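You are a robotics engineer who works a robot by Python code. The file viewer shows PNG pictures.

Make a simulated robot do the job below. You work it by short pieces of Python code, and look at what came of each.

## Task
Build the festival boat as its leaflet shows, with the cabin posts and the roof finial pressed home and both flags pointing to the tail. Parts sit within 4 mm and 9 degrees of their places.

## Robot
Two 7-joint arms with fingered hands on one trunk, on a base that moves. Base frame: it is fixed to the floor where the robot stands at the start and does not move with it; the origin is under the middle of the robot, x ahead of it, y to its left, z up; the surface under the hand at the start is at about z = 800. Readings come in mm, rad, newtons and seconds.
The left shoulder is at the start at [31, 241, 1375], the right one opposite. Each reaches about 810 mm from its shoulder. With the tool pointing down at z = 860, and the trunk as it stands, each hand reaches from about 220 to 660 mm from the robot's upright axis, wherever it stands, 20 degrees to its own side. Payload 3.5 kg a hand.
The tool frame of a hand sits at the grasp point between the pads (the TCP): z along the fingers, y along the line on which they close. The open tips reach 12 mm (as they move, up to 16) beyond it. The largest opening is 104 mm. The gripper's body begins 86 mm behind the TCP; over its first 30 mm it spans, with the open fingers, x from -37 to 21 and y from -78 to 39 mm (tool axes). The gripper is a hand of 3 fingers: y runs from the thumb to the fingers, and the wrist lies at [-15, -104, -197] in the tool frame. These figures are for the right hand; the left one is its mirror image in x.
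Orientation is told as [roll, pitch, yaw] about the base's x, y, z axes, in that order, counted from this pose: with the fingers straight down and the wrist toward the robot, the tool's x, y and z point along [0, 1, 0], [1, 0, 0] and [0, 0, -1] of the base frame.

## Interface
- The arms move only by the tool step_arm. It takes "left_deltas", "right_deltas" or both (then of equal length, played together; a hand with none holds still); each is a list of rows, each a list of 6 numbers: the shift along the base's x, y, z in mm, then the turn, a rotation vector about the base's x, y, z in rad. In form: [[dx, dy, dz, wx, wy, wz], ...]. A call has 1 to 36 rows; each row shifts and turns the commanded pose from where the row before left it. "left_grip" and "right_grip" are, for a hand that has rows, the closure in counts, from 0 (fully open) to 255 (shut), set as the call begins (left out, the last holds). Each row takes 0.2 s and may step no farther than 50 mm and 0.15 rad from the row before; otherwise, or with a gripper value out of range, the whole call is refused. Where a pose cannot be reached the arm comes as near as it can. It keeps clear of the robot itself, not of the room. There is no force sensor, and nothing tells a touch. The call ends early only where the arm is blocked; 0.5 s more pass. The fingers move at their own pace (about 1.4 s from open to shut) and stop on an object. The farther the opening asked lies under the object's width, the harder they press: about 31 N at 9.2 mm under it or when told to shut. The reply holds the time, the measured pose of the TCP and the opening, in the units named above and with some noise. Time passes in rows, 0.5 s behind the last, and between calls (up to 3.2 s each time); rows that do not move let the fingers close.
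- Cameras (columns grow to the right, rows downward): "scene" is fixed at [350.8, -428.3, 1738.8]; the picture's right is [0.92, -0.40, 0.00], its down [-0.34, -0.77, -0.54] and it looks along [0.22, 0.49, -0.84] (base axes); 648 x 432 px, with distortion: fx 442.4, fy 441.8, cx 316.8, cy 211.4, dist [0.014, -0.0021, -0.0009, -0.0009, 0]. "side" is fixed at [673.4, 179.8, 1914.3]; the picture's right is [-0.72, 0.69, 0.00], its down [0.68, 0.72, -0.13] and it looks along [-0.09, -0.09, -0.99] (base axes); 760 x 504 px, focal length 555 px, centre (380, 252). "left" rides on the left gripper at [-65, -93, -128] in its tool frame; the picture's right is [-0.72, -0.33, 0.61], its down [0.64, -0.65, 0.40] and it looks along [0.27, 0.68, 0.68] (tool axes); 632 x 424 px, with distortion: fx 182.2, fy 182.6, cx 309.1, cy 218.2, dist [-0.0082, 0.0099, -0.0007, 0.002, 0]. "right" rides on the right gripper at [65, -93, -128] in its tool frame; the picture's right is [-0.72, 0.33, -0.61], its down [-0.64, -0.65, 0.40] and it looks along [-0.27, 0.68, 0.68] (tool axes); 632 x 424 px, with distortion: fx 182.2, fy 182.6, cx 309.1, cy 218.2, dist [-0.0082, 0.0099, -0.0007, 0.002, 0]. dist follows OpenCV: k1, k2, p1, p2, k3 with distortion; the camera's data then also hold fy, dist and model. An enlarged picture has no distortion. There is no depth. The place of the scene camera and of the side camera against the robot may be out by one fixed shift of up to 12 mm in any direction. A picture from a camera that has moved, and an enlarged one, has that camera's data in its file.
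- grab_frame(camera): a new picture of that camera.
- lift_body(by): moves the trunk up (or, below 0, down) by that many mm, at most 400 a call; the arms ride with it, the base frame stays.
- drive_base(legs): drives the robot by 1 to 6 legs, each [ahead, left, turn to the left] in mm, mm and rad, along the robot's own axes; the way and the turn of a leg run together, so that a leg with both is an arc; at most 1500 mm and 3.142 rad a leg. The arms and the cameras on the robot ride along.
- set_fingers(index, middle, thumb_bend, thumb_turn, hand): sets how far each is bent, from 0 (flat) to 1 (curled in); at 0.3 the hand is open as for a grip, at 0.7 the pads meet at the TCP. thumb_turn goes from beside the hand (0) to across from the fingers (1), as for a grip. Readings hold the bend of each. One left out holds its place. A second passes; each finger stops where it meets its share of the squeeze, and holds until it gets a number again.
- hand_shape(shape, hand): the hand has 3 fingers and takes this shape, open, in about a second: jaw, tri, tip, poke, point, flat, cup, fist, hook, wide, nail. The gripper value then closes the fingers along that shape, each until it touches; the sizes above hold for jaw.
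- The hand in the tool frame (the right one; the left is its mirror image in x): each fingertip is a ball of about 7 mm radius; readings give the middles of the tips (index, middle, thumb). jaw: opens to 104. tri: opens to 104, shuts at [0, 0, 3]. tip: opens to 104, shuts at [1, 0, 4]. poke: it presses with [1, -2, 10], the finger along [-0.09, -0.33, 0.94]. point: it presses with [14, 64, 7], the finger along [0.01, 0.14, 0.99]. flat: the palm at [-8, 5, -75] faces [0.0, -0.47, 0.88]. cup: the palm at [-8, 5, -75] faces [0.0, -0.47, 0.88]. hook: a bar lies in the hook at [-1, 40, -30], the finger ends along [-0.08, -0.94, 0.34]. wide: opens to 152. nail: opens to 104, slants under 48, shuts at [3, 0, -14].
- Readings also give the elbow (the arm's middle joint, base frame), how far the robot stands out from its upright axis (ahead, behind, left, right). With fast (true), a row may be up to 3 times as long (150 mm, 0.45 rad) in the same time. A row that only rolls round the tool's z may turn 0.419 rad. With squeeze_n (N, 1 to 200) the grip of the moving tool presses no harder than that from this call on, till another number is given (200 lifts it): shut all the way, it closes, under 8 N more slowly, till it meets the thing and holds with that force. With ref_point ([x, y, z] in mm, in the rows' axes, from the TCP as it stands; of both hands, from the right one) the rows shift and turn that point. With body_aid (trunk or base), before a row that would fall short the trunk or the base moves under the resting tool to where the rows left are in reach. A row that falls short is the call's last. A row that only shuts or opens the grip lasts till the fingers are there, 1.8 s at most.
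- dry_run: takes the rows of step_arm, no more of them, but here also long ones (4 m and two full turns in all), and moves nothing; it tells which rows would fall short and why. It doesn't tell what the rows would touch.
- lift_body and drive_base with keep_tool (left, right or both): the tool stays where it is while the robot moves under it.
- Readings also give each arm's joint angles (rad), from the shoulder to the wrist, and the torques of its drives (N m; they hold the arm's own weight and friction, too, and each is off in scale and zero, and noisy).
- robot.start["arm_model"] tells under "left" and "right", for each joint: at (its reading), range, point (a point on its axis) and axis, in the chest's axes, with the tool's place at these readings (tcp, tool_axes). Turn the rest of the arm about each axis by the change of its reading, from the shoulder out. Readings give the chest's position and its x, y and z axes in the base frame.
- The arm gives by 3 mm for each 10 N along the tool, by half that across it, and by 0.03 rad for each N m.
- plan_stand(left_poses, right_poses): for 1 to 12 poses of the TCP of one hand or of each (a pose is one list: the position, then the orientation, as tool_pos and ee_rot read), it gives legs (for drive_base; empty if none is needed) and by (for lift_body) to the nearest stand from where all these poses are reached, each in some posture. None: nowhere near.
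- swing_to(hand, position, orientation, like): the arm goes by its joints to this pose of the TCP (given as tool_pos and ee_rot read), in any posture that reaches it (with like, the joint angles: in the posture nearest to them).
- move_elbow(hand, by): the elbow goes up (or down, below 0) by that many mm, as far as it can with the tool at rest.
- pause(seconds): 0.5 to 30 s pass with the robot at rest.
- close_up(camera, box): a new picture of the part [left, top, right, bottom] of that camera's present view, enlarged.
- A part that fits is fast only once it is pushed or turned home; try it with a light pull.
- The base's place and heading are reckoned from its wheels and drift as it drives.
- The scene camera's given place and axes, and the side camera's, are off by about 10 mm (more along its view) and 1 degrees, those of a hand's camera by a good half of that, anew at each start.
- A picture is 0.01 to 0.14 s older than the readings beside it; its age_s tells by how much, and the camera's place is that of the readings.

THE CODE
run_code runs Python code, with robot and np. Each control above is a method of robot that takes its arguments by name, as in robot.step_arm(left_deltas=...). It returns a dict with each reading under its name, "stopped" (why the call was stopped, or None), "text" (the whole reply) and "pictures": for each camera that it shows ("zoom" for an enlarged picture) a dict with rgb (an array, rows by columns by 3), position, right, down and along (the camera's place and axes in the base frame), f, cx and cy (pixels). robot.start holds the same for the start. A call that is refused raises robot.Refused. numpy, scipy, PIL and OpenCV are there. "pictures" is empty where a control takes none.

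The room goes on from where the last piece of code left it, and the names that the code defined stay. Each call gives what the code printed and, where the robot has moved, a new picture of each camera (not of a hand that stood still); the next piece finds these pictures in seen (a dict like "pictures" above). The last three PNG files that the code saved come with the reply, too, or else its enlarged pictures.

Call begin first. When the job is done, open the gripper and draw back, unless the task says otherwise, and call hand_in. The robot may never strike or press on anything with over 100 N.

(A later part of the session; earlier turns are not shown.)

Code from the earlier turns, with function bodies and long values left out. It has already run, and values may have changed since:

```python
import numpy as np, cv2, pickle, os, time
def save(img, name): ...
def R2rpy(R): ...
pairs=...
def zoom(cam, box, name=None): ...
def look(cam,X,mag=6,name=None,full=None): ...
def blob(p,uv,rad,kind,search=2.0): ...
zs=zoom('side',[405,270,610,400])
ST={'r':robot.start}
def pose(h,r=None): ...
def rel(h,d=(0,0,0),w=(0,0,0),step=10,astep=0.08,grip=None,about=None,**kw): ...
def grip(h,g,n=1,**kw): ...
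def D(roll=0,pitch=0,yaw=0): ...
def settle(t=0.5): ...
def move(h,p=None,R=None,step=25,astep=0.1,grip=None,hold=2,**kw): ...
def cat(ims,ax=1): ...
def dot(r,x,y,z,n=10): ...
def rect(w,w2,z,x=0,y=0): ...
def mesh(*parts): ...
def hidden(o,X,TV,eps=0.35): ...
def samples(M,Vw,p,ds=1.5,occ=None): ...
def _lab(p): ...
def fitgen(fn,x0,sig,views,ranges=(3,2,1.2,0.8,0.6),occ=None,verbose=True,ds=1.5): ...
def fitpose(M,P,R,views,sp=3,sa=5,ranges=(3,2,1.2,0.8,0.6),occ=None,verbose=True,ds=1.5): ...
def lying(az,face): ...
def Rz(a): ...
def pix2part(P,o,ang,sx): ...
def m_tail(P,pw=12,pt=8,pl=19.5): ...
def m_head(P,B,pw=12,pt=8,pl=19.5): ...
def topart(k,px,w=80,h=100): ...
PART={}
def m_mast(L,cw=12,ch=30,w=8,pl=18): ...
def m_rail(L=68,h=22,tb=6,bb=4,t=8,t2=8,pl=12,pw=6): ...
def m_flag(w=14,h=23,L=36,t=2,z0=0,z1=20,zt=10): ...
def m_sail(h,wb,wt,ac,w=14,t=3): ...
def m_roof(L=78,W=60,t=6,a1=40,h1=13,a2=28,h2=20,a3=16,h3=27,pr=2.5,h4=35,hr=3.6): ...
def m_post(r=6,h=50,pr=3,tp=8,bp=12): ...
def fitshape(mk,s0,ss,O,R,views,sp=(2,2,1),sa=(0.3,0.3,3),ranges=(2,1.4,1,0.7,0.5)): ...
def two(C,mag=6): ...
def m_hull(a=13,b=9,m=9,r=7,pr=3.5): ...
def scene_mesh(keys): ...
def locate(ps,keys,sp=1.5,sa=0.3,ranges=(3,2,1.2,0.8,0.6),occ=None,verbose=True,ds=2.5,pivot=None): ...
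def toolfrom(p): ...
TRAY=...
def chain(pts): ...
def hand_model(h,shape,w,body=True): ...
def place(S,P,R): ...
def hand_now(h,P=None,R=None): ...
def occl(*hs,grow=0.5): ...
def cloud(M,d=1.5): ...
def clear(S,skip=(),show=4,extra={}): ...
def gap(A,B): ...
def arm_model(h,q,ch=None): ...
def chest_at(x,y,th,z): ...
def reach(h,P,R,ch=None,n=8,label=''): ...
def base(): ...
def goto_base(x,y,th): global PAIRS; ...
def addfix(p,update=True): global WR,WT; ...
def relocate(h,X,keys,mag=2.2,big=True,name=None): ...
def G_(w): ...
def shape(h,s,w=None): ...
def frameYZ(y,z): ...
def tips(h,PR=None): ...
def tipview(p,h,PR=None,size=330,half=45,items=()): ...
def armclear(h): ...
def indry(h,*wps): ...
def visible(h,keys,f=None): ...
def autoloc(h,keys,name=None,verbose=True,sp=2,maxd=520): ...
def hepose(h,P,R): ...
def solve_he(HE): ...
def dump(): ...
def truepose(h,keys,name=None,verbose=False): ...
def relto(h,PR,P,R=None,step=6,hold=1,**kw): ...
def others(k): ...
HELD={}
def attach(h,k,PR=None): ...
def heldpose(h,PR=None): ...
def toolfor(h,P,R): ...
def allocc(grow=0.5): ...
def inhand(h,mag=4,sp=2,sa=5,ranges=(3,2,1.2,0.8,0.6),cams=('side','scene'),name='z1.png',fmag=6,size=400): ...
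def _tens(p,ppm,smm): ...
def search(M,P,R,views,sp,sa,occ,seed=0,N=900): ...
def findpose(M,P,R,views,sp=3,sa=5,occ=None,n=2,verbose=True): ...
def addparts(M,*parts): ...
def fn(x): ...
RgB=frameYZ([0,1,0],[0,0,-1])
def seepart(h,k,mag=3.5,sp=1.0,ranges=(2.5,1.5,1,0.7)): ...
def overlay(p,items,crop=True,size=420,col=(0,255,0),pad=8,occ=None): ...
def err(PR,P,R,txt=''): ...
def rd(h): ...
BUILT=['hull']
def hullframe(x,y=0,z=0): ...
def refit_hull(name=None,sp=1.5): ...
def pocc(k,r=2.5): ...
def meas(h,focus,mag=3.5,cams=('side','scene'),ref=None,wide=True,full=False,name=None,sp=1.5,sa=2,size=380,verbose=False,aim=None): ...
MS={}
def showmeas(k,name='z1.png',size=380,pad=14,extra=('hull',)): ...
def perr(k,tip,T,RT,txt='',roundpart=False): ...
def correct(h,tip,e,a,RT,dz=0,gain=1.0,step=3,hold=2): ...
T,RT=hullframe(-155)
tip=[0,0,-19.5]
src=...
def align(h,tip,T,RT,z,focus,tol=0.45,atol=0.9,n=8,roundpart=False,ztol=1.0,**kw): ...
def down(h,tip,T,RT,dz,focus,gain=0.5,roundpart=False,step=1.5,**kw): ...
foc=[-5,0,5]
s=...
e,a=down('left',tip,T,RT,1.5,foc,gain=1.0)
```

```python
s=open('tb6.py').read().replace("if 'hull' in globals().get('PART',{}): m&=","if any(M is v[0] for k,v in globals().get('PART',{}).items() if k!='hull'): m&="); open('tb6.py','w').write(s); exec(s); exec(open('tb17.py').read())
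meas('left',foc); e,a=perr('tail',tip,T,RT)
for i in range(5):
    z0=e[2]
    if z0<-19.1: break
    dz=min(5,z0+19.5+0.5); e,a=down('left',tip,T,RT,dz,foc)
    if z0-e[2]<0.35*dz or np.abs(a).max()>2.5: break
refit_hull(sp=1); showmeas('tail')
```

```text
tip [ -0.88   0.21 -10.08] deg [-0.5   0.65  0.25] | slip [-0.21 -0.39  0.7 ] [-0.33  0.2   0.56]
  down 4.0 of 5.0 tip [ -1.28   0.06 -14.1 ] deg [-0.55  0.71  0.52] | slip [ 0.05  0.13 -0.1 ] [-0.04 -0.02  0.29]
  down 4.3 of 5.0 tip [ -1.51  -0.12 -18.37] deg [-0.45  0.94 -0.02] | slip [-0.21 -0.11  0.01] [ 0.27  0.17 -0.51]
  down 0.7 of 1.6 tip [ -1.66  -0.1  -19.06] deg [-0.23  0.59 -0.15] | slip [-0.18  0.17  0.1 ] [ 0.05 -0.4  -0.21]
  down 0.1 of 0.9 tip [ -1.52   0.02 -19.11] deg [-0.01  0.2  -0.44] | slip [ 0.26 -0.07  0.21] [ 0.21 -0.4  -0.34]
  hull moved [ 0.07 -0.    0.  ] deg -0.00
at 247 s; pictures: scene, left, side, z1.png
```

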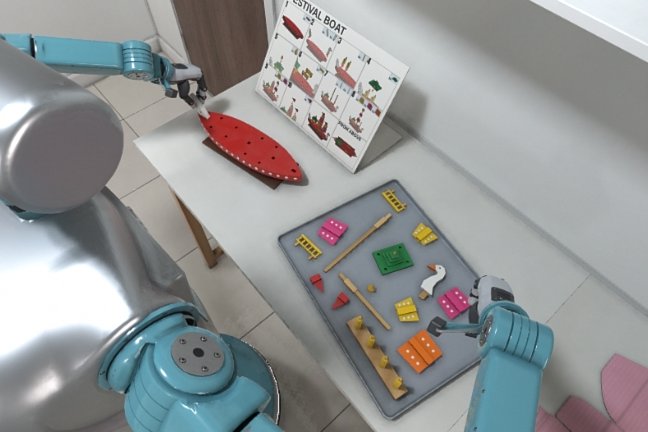

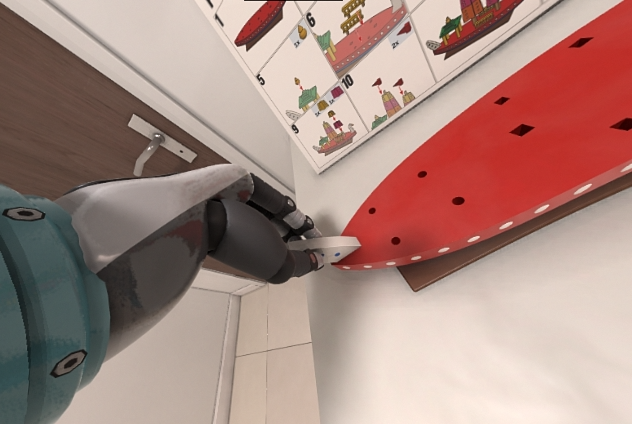

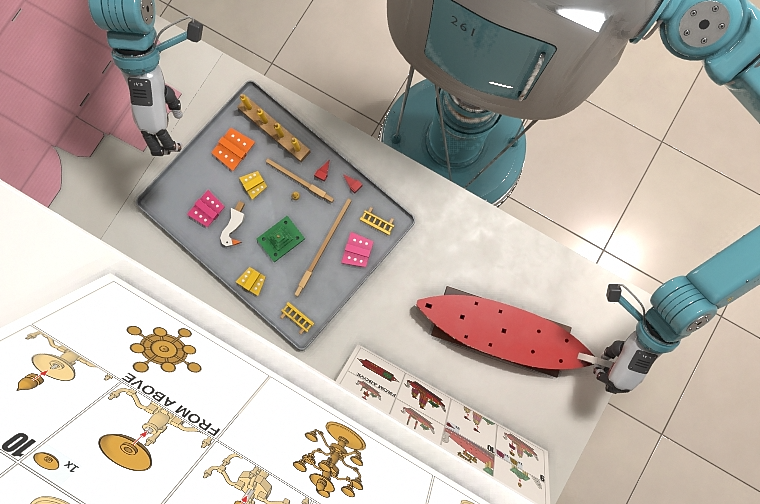

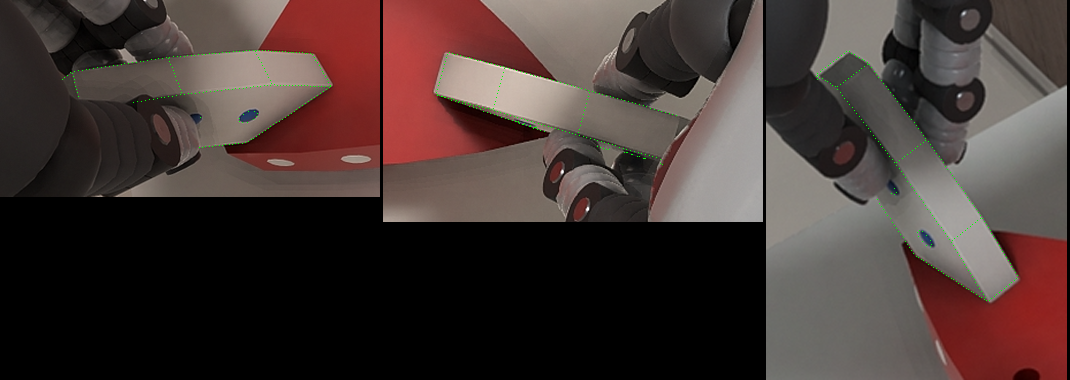

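```python
src=r'''
def check(k,T,RT,cams=('side','scene'),name=None,sp=1.5,sa=2,roundpart=False,size=380,full=True):
    M,P,R=PART[k]; C=P+R@M[0].mean(0); vs=[]; oc=allocc()
    for c in cams:
        v=look(c,C,6 if c in('side','scene') else 3.5)
        if c in('left','right'): locate([v,look(c,hullframe(0)[0],1.8)],[b for b in BUILT if b!=k],sp=0.7,sa=0.1,ranges=(2.5,1.5,1,0.6),occ=oc+pocc(k),verbose=False,ds=1.2)
        vs.append(v)
    oc=oc+sum([pocc(b,2.2) for b in BUILT if b not in('hull',k)],[])
    if full: P,R=findpose(M,P,R,vs,sp,sa,oc,verbose=False)
    P,R=fitpose(M,P,R,vs,sp,sa,(1.2,0.8,0.6),oc,ds=1.0); PART[k]=[M,P,R]; MS.update(views=vs,oc=oc,slip=())
    if name: showmeas(k,name,size)
    return perr(k,[0,0,0],T,RT,k+' origin',roundpart)
'''
open('tb20.py','w').write(src); exec(src)
refit_hull(sp=2)
grip('left',G_(34)); HELD.pop('left'); rel('left',[0,0,25],step=6); rel('left',[0,0,50],step=15); settle()
refit_hull(sp=2); T,RT=hullframe(-155); check('tail',T,RT,cams=('side','scene','left'),name='z1.png')
```

```text
hull moved [-0.    0.01  0.  ] deg 0.01
  hull moved [ 0.01 -0.01  0.  ] deg -0.00
  fit side 240/334, scene 187/334, left 236/321
  moved [-0.01  0.01  0.01  0.05 -0.02 -0.02] sd [0.09 0.17 0.26 0.46 0.3  0.33]
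  tail origin tip [-1.55 -0.03  0.03] deg [ 0.1  -0.71 -0.27] | slip
at 252 s; pictures: scene, left, side, z1.png
```

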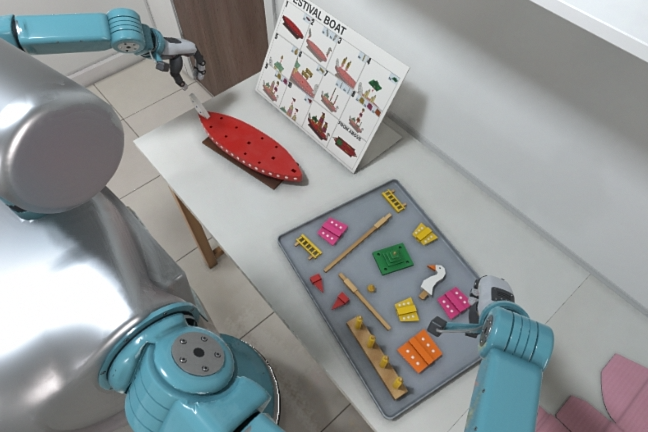

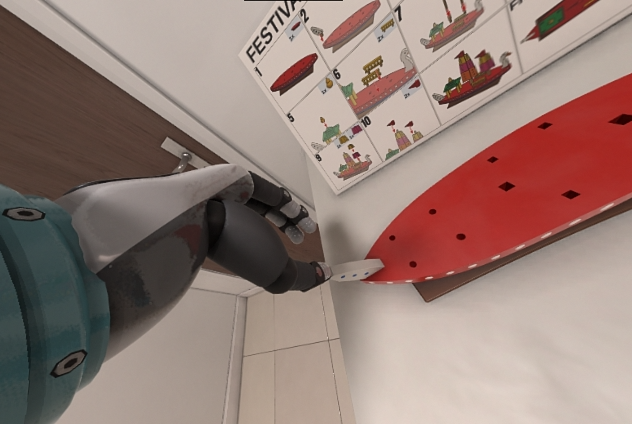

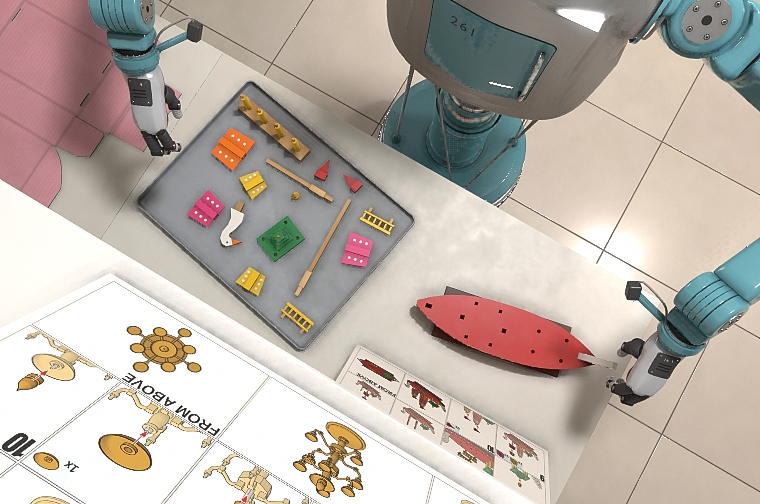

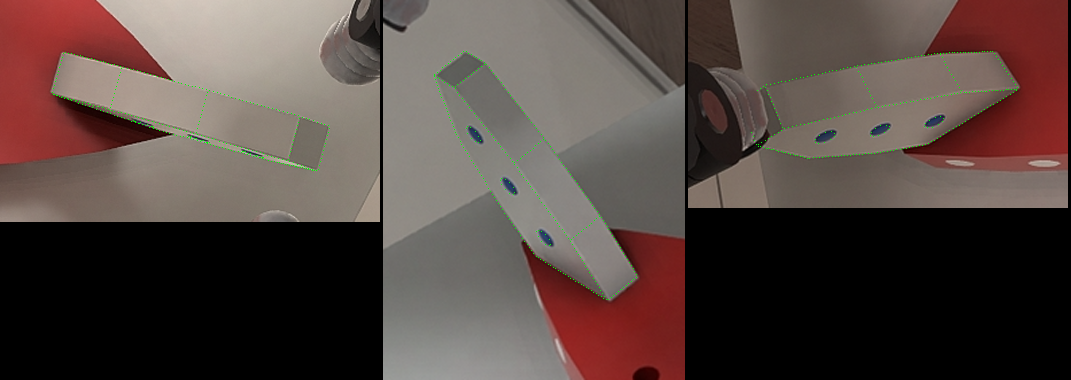

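```python
z_now=zoom('side',[405,270,610,400])
for k in ['bow','fore','main','p1','p2','p3']:
    a=blob(zs,pairs[k][0],8,'hole'); b=blob(z_now,pairs[k][0],8,'hole'); print(k,a,b)
move('left',T+RT@[20,-25,120],D(0,-25,28)); settle()
v=look('left',T,6); locate([v,look('left',hullframe(0)[0],1.8)],['hull'],sp=0.7,sa=0.1,ranges=(2.5,1.5,1,0.6),occ=allocc()+pocc('tail'))
v2=look('scene',T+[0,0,10],6)
save(cat([overlay(v,[PART['tail'],PART['hull']],crop=False,size=700),overlay(v2,[PART['tail'],PART['hull']],crop=False,size=700)]),'z1.png')
```

```text
bow None None
fore [211.81 184.98] [211.75 184.82]
main [366.55 236.22] [366.44 236.23]
p1 [495.7  238.13] [495.7  238.13]
p2 [599.19 272.55] [599.13 272.61]
p3 [577.5 348. ] [577.41 347.99]
move off by [-3.03 -1.43 -1.39] deg 0.1
  fit left 22/24, left 104/104
  cam corr [ 0.04 -0.62  0.21 -0.04 -0.02 -0.05] sd [0.41 0.41 0.44 0.08 0.08 0.08]
at 254 s; pictures: scene, left, side, z1.png
```

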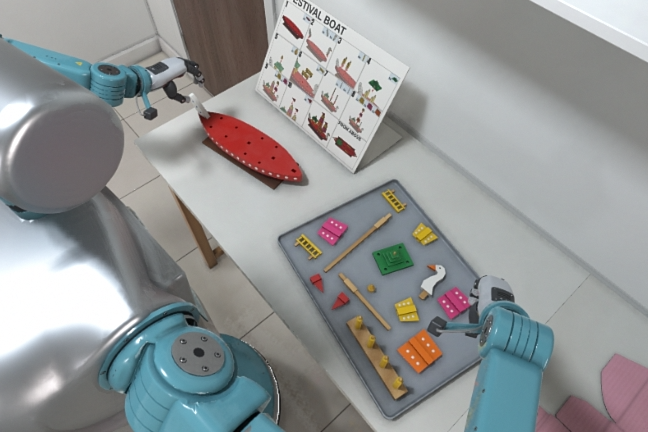

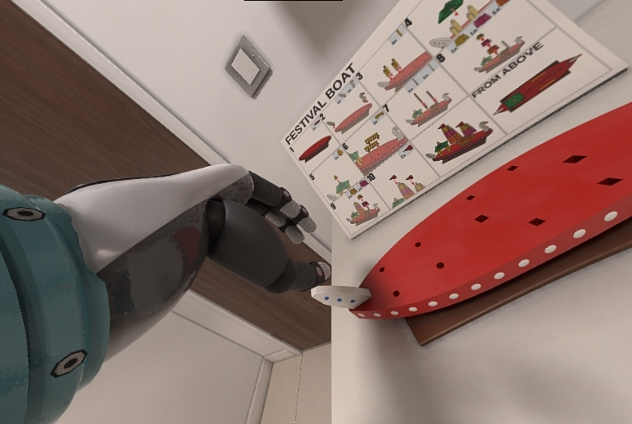

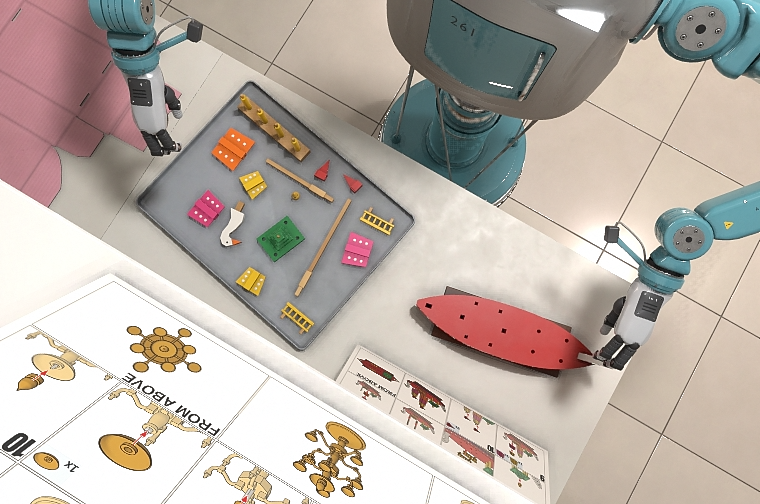

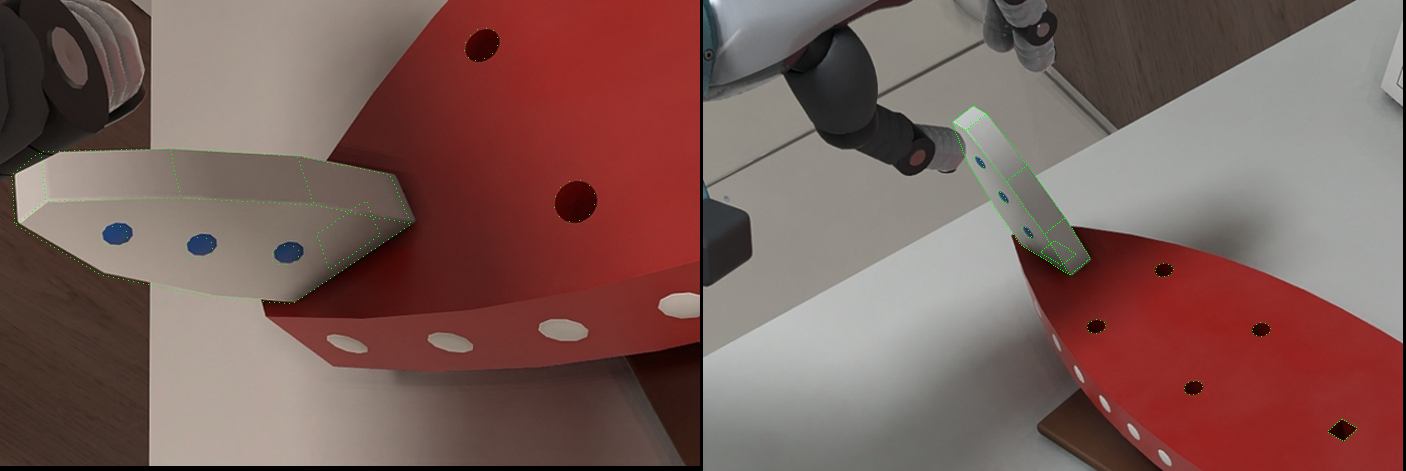

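```python
BUILT.append('tail'); dump()
src=r'''
def hover(h,Pg,Rg,sh,w,up=95,keys=None,low=20,final=1.0,name='z1.png',via=None):
    "brings the open hand to the grasp pose, corrected by its camera"
    keys=keys or TRAY; clear(place(hand_model(h,sh,w),Pg,Rg)); shape(h,sh,w); ax=-Rg[:,2]
    if not indry(h,*(via or []),(Pg+[0,0,up],Rg),(Pg,Rg)): return None
    for v in (via or []): move(h,*v)
    move(h,Pg+[0,0,up],Rg); armclear(h); move(h,Pg+ax*low,Rg,step=12); settle()
    PR,p=truepose(h,keys); err(PR,Pg,Rg)
    relto(h,PR,Pg+ax*(low-7),Rg); rel(h,-ax*(low-7-final),step=4); settle()
    PR,p=truepose(h,keys); err(PR,Pg,Rg); armclear(h)
    if name:
        p2=look(h,PR[0],3); p2['W']=p['W']; save(cat([tipview(v,h,PR,size=360) for v in two(PR[0])+[p2]]),name)
    return PR
def take(h,k,PR,Pg,Rg,force=12,lift=70,name='z1.png',sp=3,sa=6,**kw):
    if np.linalg.norm(PR[0]-Pg)>0.8: relto(h,PR,Pg)
    grip(h,255,n=3,squeeze_n=force); rd(h); attach(h,k,(Pg,Rg))
    if k in TRAY: TRAY.remove(k)
    rel(h,[0,0,16],step=4); rel(h,[0,0,lift-16],step=12); settle(); rd(h)
    return inhand(h,sp=sp,sa=sa,name=name,**kw)
'''
open('tb21.py','w').write(src); exec(src)
move('left',[460,330,1030],D(0,0,0))
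M,P,R=PART['head']; Rg=frameYZ(R@[-1,0,0],[0,0,-1]); Pg=P+R@[5.0,0,26]; Pg[2]=816.3; print(Pg,np.degrees(R2rpy(Rg)))
PR=hover('right',Pg,Rg,'tri',33,up=110)
```

```text
[ 749.18 -166.8   816.3 ] [  0.     0.   -68.76]
  clear PA 2.3, head 4.3, table 5.2, roof 21.9
  arm right post1 187, post0 187 q [ 1.23  0.53 -1.19  1.34  0.64 -2.01  2.15] marg -0.00
  located-read [-0.2   0.08 -1.2 ]
    err [  0.36   0.9  -19.28] deg [ 0.13 -0.51  0.18]
  located-read [-0.14 -0.32  0.22]
    err [ 0.53 -1.4  -0.54] deg [ 0.14  0.33 -0.4 ]
  arm right post3 124, roof 127 q [ 1.09  0.44 -1.26  1.1   0.55 -1.74  2.19] marg 0.26
at 266 s; pictures: scene, right, left, side, z1.png
```

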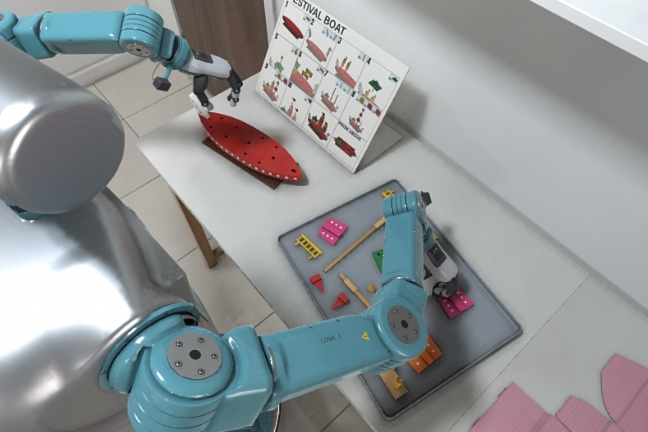

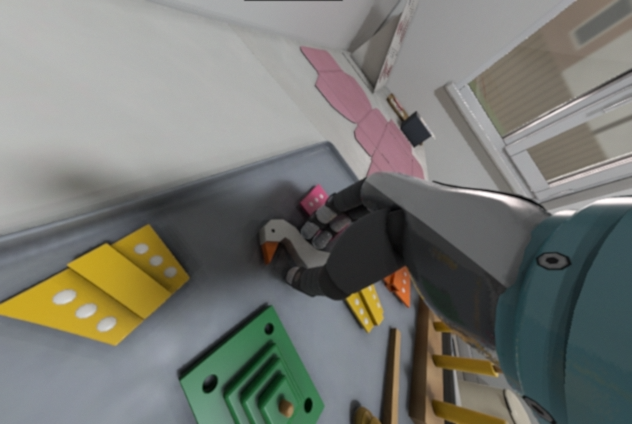

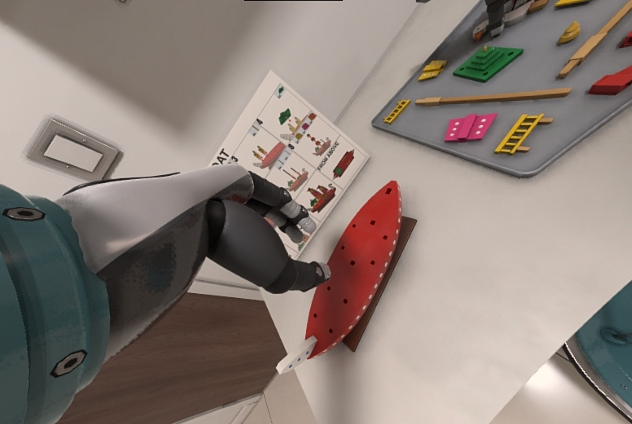

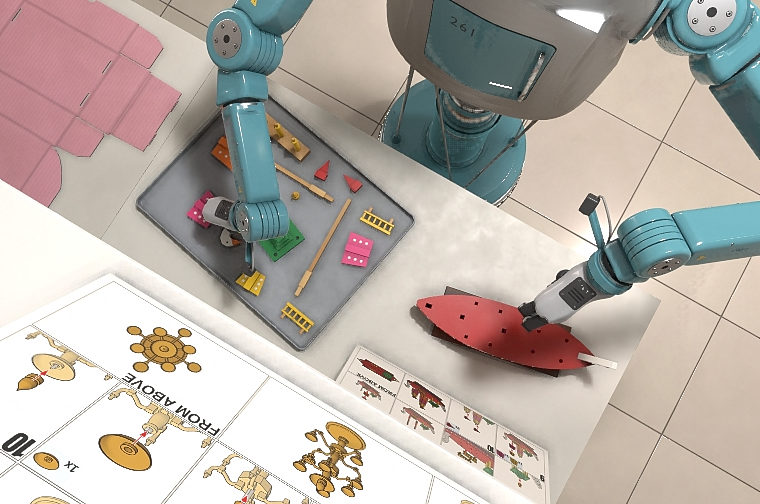

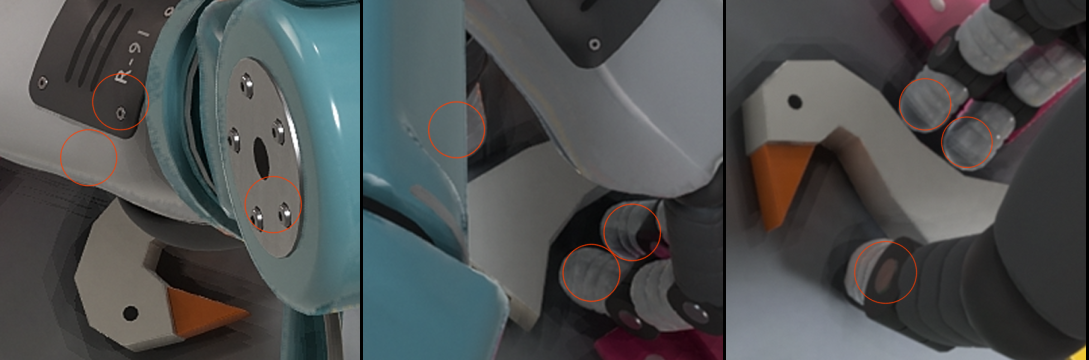

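```python
take('right','head',PR,Pg+Rg[:,1]*-0.7,Rg,lift=90,name='z2.png')
Rp=Rz(-50-90); Pp=np.array([590,10,950.])
PA_,RA_=toolfor('right',Pp,Rp)
gB=np.array([7.5,1,62+3.3]); PB_,RB_=Pp+Rp@gB,Rp@RgB
A=hand_now('right',PA_,RA_); print('gap',[round(gap(A,place(hand_model('left','tri',w),PB_,RB_)),1) for w in(30,10)])
mid=(np.array([680,-130,960.]),D(0,0,0))
if ST['r']['right_gripper_width']>10 and indry('right',mid,(PA_,RA_)) and indry('left',(PB_+[0,0,60],RB_),(PB_,RB_)):
    move('right',*mid); move('right',PA_,RA_,astep=0.08); armclear('right'); shape('left','tri',30)
    move('left',PB_+[0,0,45],RB_); settle(); armclear('left')
    inhand('right',sp=1.5,sa=3,cams=('scene','left'))
```

```text
right w 17.7 [[8.1, 16.0, 3.0], [-9.1, 14.2, 3.7], [0.2, -16.2, 2.8]]
  right w 17.0 [[8.1, 16.0, 3.0], [-7.6, 14.0, 4.1], [0.2, -16.2, 2.8]]
  search 0.43 [-2.26  0.67  1.92  1.61 -0.02  0.39]
  fit right 137/217, side 105/135, scene 28/63
  moved [-0.    0.01 -0.01 -0.02  0.11 -0.01] sd [0.13 0.26 0.44 0.88 1.04 0.36]
  in hand [-27.65   3.24   4.41] change [-1.65 -2.46 -2.2 ] [ 1.91  0.05 -0.6 ] tool-read [ 0.35 -1.12 -0.37]
gap [np.float64(16.2), np.float64(14.7)]
  arm right post1 49, post2 50 q [ 0.49  0.7  -0.69  1.52  2.48 -0.77 -0.17] marg 0.39
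  arm left hullbody 284, tail 290 q [ 1.45  0.18 -1.21  1.62  1.27 -1.25  0.14] marg 0.58
  search 0.38 [ 0.74  3.48 -2.33 -1.36 -0.28 -2.79]
  fit right 150/204, scene 136/222, left 217/277
  moved [-0.05  0.01  0.01  0.02 -0.03  0.04] sd [0.12 0.11 0.14 0.25 0.24 0.47]
  in hand [-29.     4.96   7.33] change [-1.36  1.72  2.92] [-3.21 -1.15  0.85] tool-read [ 1.55 -1.5  -0.89]
at 285 s; pictures: scene, right, left, side, z2.png, z1.png
```

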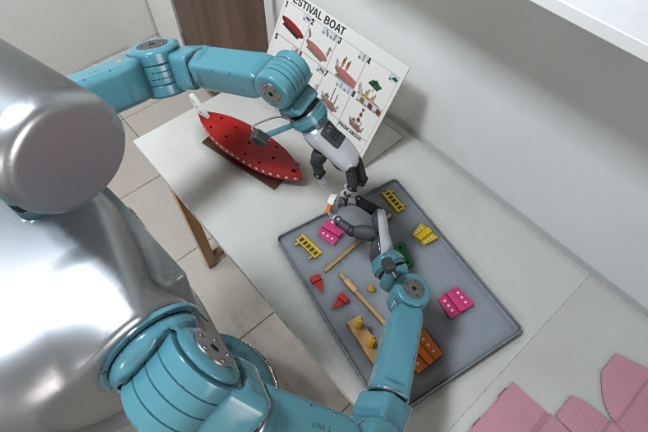

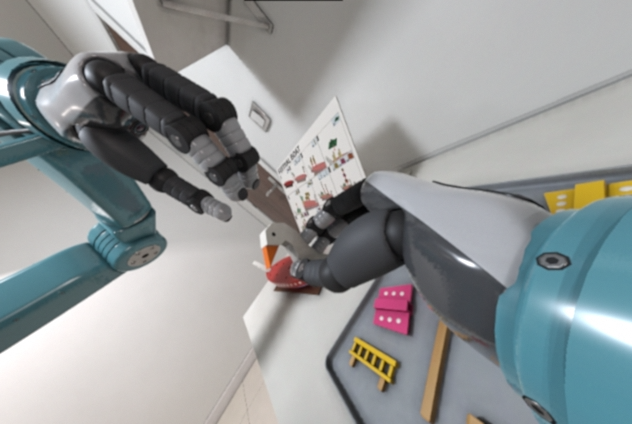

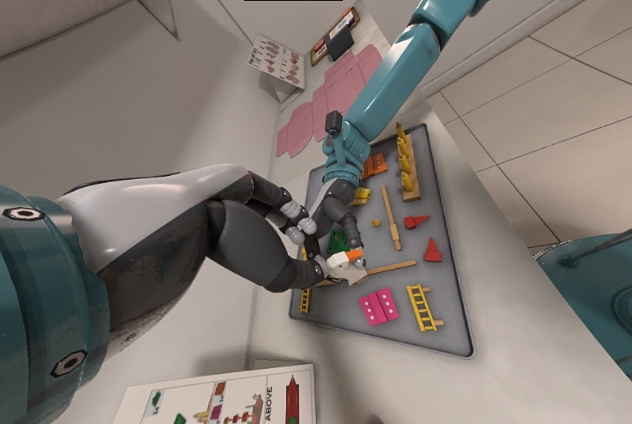

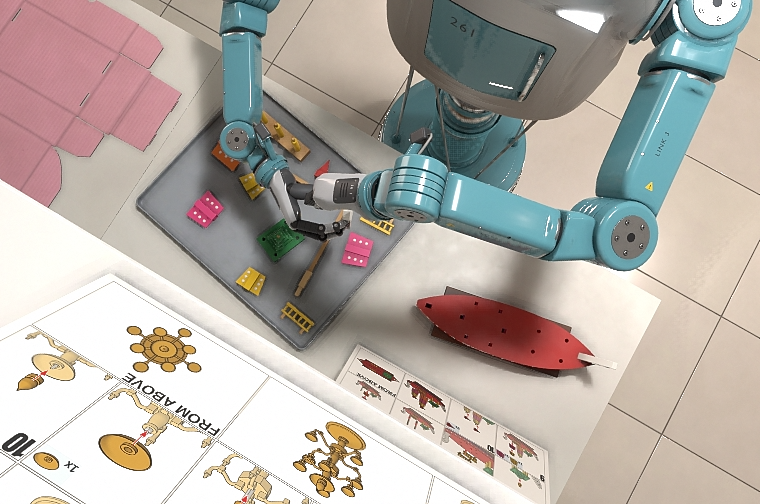

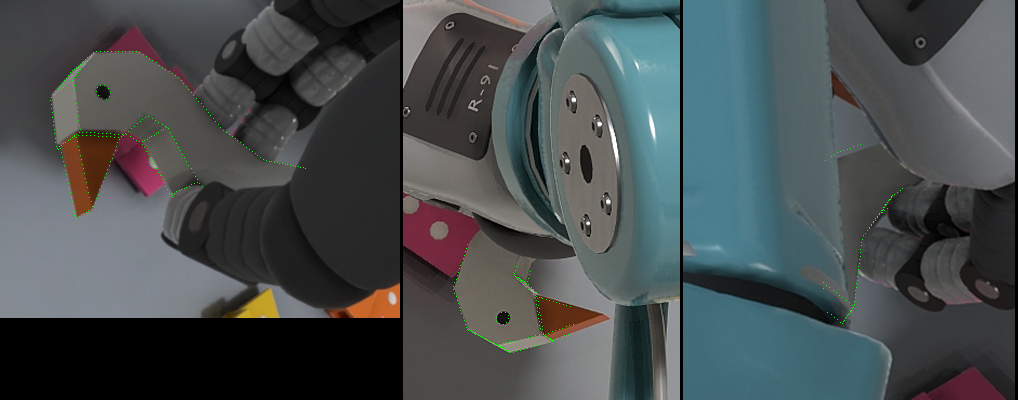

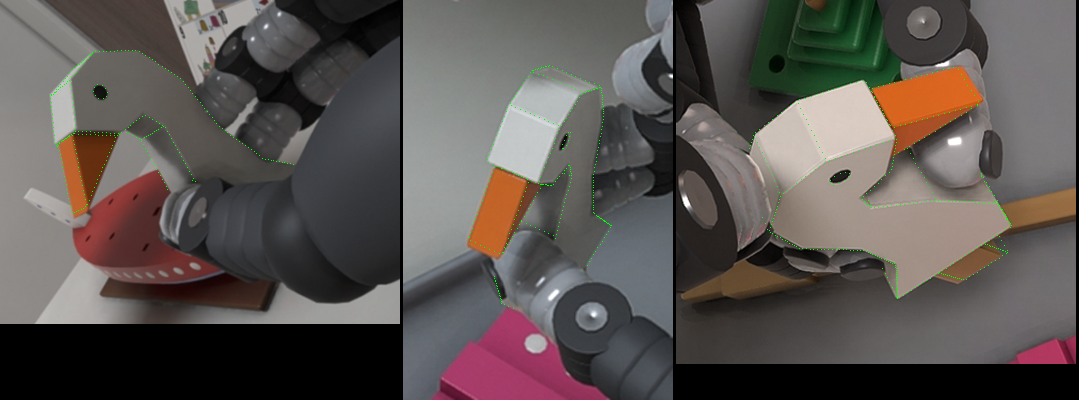

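```python
src=r'''
def reachin(h,k,g,Rg,stand=(24,),name='z1.png',views=('scene',)):
    M,P,R=PART[k]; Pb,Rb=P+R@np.asarray(g,float),R@Rg
    PR,p=seepart(h,k); err(PR,Pb,Rb)
    for s in list(stand)+[0]:
        relto(h,PR,Pb-Rb[:,2]*s,Rb,step=6); PR,p=seepart(h,k); e,a=err(PR,Pb,Rb)
    if np.abs(e).max()>1.0: relto(h,PR,Pb); PR,p=seepart(h,k); e,a=err(PR,Pb,Rb)
    print('  hand gap %.1f'%gap(hand_now(h,*PR),hand_now('right' if h=='left' else 'left')))
    if name: save(cat([tipview(v,h,PR,size=380,items=[PART[k]]) for v in [p]+[look(c,Pb,6 if c in('side','scene') else 3) for c in views]]),name)
    return PR,e
def handover(h,k,PR,wmin,wmax,wopen,force=14,back=70,backdir=None,cams=None,name='z2.png',f0=7):
    g='right' if h=='left' else 'left'
    grip(h,255,n=3,squeeze_n=f0); rd(h); w=ST['r'][h+'_gripper_width']
    if not wmin<w<wmax: print('odd width'); return False
    attach(h,k,PR); grip(g,G_(wopen)); HELD.pop(g); rel(g,(-pose(g)[1][:,2] if backdir is None else np.asarray(backdir))*back,step=10)
    grip(h,255,n=3,squeeze_n=force); settle(2); rd(h); inhand(h,sp=2,sa=4,cams=cams or('scene',g),mag=3.5,name=name); return True
'''
open('tb22.py','w').write(src); exec(src)
PR,e=reachin('left','head',gB,RgB,stand=(18,))
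if np.abs(e).max()<1.6: handover('left','head',PR,6,15,36)
```

```text
err [ -2.1    3.02 -49.16] deg [ 1.61  0.45 -2.9 ]
    err [  0.79   2.05 -16.8 ] deg [-0.43 -0.04 -0.15]
    err [-0.87 -1.96  0.  ] deg [ 0.35  0.24 -0.11]
    err [ 0.07 -0.38 -1.43] deg [ 0.35  0.29 -0.1 ]
  hand gap 14.1
  left w 8.9 [[-7.8, 9.6, 4.1], [9.0, 10.4, 3.5], [-0.5, -12.1, 3.5]]
  left w 7.2 [[-7.8, 9.6, 4.1], [8.2, 10.9, 3.3], [0.4, -11.3, 2.8]]
  search 0.35 [ 1.04  1.28  0.5   4.61 -2.51 -0.99]
  fit left 159/267, scene 125/222, right 149/197
  moved [ 0.02 -0.03 -0.04 -0.02  0.19 -0.23] sd [0.14 0.13 0.14 0.26 0.25 0.58]
  in hand [11.97 -1.39 66.63] change [ 4.87 -1.19 -0.14] [2.01 4.42 0.78] tool-read [-0.08  1.08  1.64]
at 296 s; pictures: scene, right, left, side, z1.png, z2.png
```

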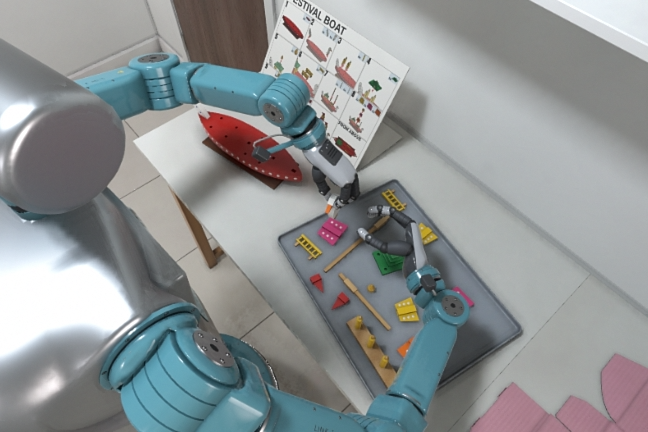

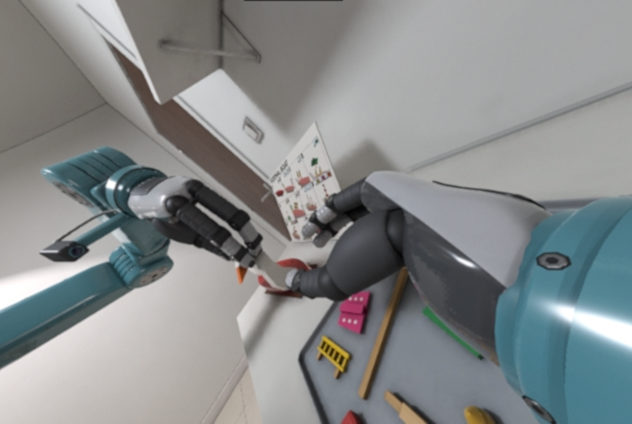

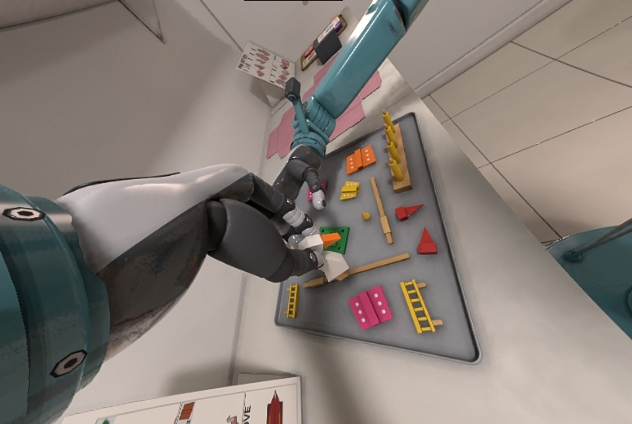

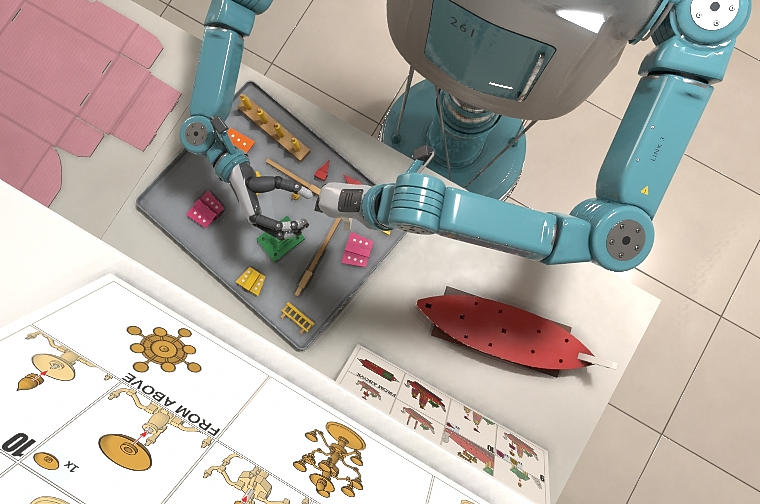

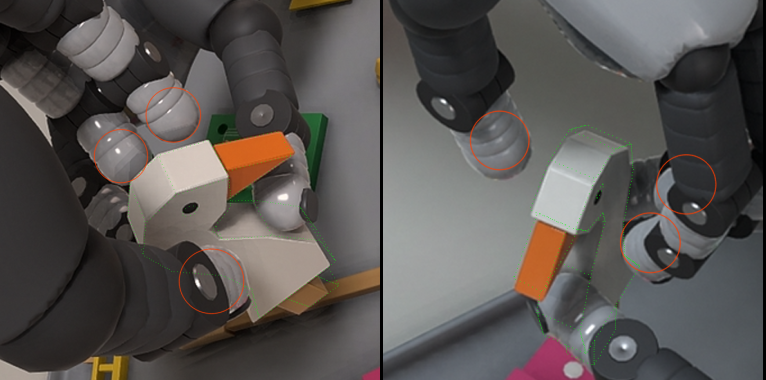

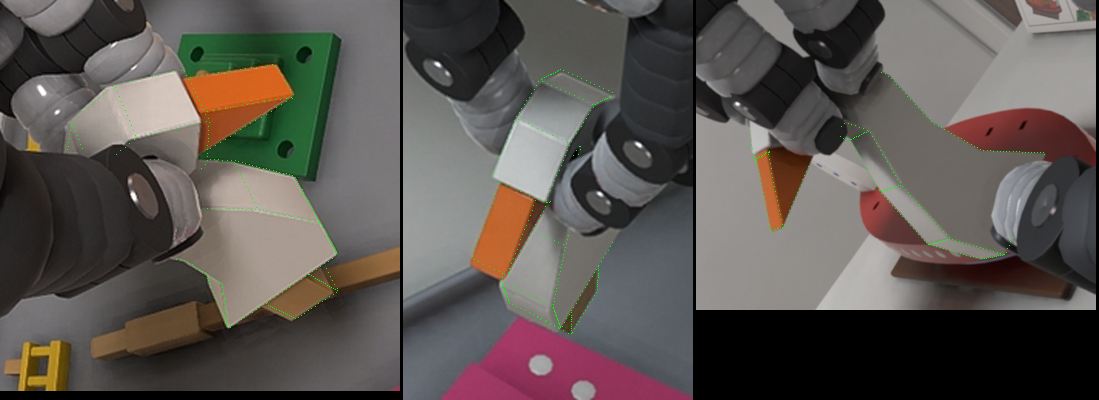

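```python
src=r'''
def carry(h,T,RT,tip,focus,above=15,up=50,via=(),**kw):
    k=HELD[h][0]; Pt,Rt=toolfor(h,T+RT@(np.array([0,0,above])-np.asarray(tip,float)),RT); print('  tool',Pt,np.degrees(R2rpy(Rt)))
    clear(hand_now(h,Pt-[0,0,above-tip[2] if tip[2]<0 else above],Rt),skip=[k])
    if not indry(h,*via,(Pt+[0,0,up],Rt),(Pt-[0,0,above+18],Rt)): return False
    for v in via: move(h,*v)
    move(h,Pt+[0,0,up],Rt); move(h,Pt,Rt,step=10); settle(); armclear(h)
    meas(h,focus,full=True,name='z2.png',verbose=True,sp=2,sa=4,**kw); return True
def sink(h,tip,T,RT,depth,focus,roundpart=False,first=3.5,stp=5,extra=0.4,amax=3,**kw):
    "lowers the aligned part until its tip is depth under T; stops where it hangs up"
    k=HELD[h][0]; e,a=perr(k,tip,T,RT,'start',roundpart); stall=0
    for i in range(int(depth/stp)+7):
        z0=e[2]
        if z0<-depth+0.5: return True
        dz=min(z0+first-1.5 if z0>0.3 else (2.0 if z0>-2 else stp),z0+depth+extra)
        if stall: dz=0.7
        e,a=down(h,tip,T,RT,dz,focus,gain=0.9 if z0>-2 else 0.4,roundpart=roundpart,**kw)
        stall=stall+1 if z0-e[2]<0.4*dz else 0
        if stall>=3 or np.abs(a).max()>amax: print('  hung up'); return False
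    return e[2]<-depth+0.8
'''
open('tb23.py','w').write(src); exec(src)
rel('right',[0,0,40]); move('right',[700,-300,1000],D(0,0,40),astep=0.08)
T,RT=hullframe(155); tip=[0,0,-19.3]; foc=[5,0,20]
if carry('left',T,RT,tip,foc): align('left',tip,T,RT,2.0,foc); showmeas('head')
```

```text
move off by [ 2.95 -1.11  1.48] deg 0.3
  tool [585.39 214.33 951.75] [-4.14 -1.62 29.05]
  clear hullbody 55.9, table 106.0, leaf 143.9, rim 147.3
  arm left head 189, tail 216 q [ 1.14  0.52 -1.21  1.88  0.5  -1.56  1.35] marg 0.45
  fit left 87/88, left 334/536
  cam corr [-0.25 -0.01 -0.03 -0.01  0.01  0.06] sd [0.39 0.29 0.48 0.07 0.08 0.04]
  search 0.44 [-0.47 -1.    1.07 -2.69 -1.67 -0.37]
  fit left 266/414, side 80/96, scene 232/358
  moved [-0.03  0.01 -0.05  0.05 -0.05  0.12] sd [0.16 0.19 0.27 0.21 0.23 0.6 ]
  0 tip [ 5.66 -1.79 15.54] deg [ 0.27 -3.27 -0.19] | slip [ 3.39 -0.4   0.2 ] [ 0.33 -3.14 -0.37]
  1 tip [1.78 0.57 4.54] deg [ 0.55 -0.8  -1.25] | slip [1.06 0.06 0.39] [ 0.16 -0.77 -1.08]
  2 tip [-0.51 -0.22  2.87] deg [-0.17 -0.19  0.22] | slip [-0.08  0.19 -0.32] [-0.08 -0.08 -0.05]
  3 tip [-3.18  0.71  2.01] deg [0.5  1.69 2.49] | slip [-2.18  0.5   0.3 ] [0.73 1.9  2.29]
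  4 tip [0.33 0.21 2.25] deg [0.28 0.32 0.76] | slip [-0.05 -0.12  0.41] [0.4  0.2  0.58]
at 311 s; pictures: scene, right, left, side, z2.png, z1.png
```

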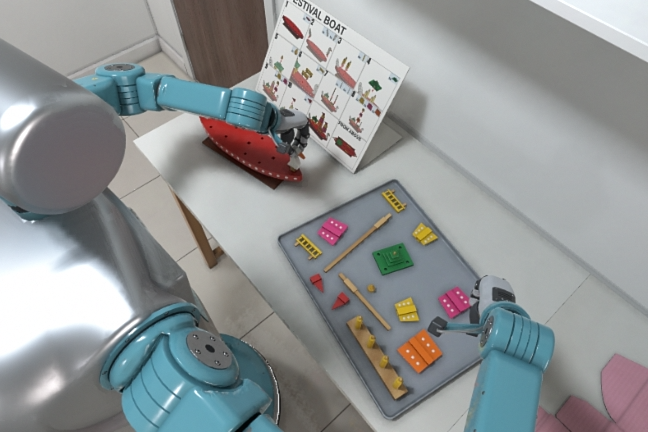

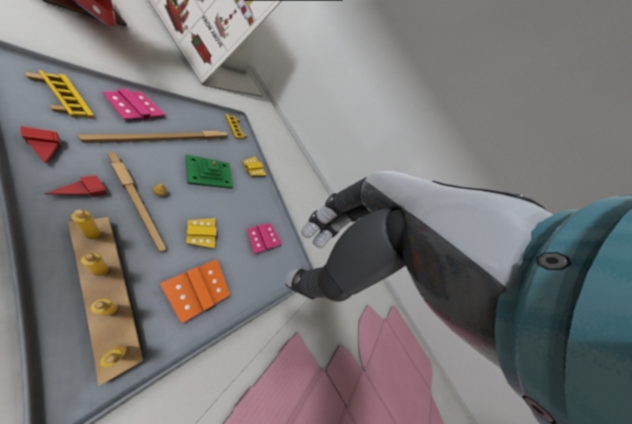

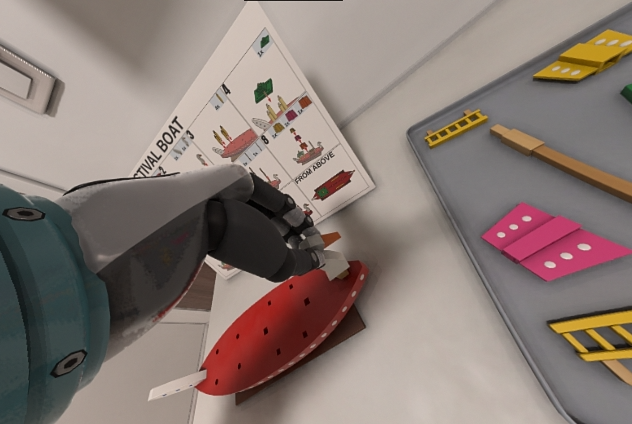

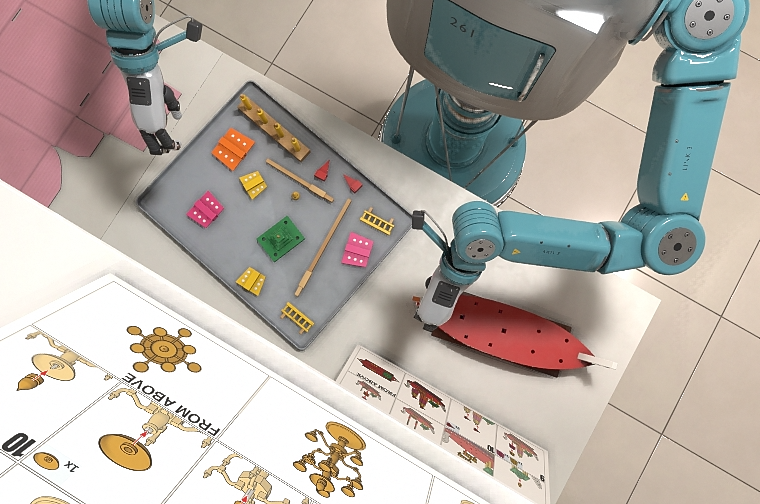

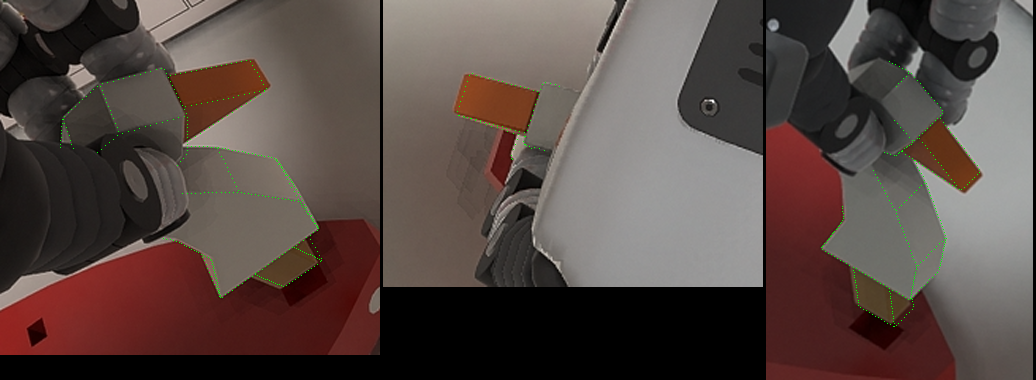

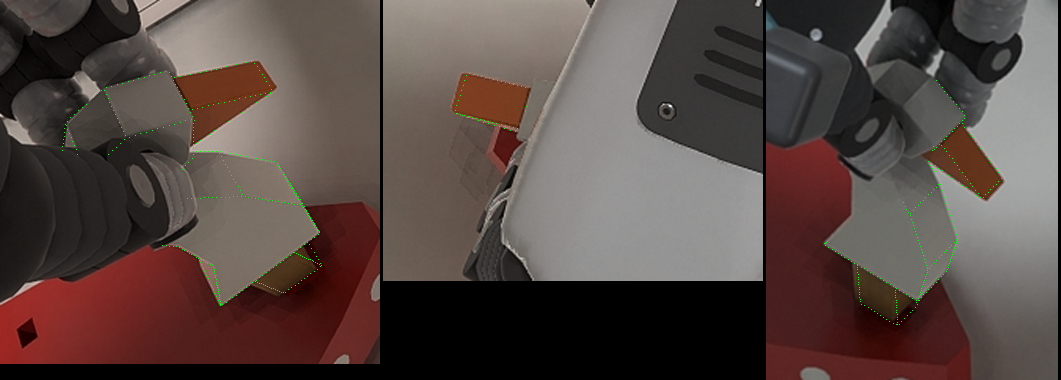

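```python
meas('left',foc)
if align('left',tip,T,RT,2.0,foc,tol=0.55,atol=1.1):
    ok=sink('left',tip,T,RT,19.3,foc); print(ok)
showmeas('head')
```

```text
0 tip [0.3  0.21 2.29] deg [0.33 0.35 0.9 ] | slip [-0.02 -0.04  0.04] [0.04 0.03 0.14]
  start tip [0.3  0.21 2.29] deg [0.33 0.35 0.9 ] | slip [-0.02 -0.04  0.04] [0.04 0.03 0.14]
  down 4.5 of 4.3 tip [ 0.65 -0.27 -2.17] deg [ 0.31 -0.69 -0.01] | slip [ 0.84  0.52 -0.61] [-0.02 -1.04 -0.88]
  down 5.2 of 5.0 tip [ 0.72  0.02 -7.37] deg [ 0.2  -0.6  -0.38] | slip [ 0.13 -0.23  0.4 ] [ 0.04  0.06 -0.39]
  down 4.0 of 5.0 tip [  1.24  -0.13 -11.32] deg [ 0.   -0.79 -1.22] | slip [ 0.34  0.   -0.2 ] [-0.21 -0.25 -0.85]
  down 4.8 of 5.0 tip [  1.42   0.01 -16.12] deg [ 0.19 -1.38 -1.52] | slip [0.64 0.16 0.01] [ 0.11 -0.57 -0.34]
  down 3.6 of 3.6 tip [  0.83   0.13 -19.75] deg [-0.32 -1.3  -1.4 ] | slip [-0.06 -0.45 -0.01] [-0.57  0.15  0.2 ]
True
at 317 s; pictures: scene, left, side, z1.png
```

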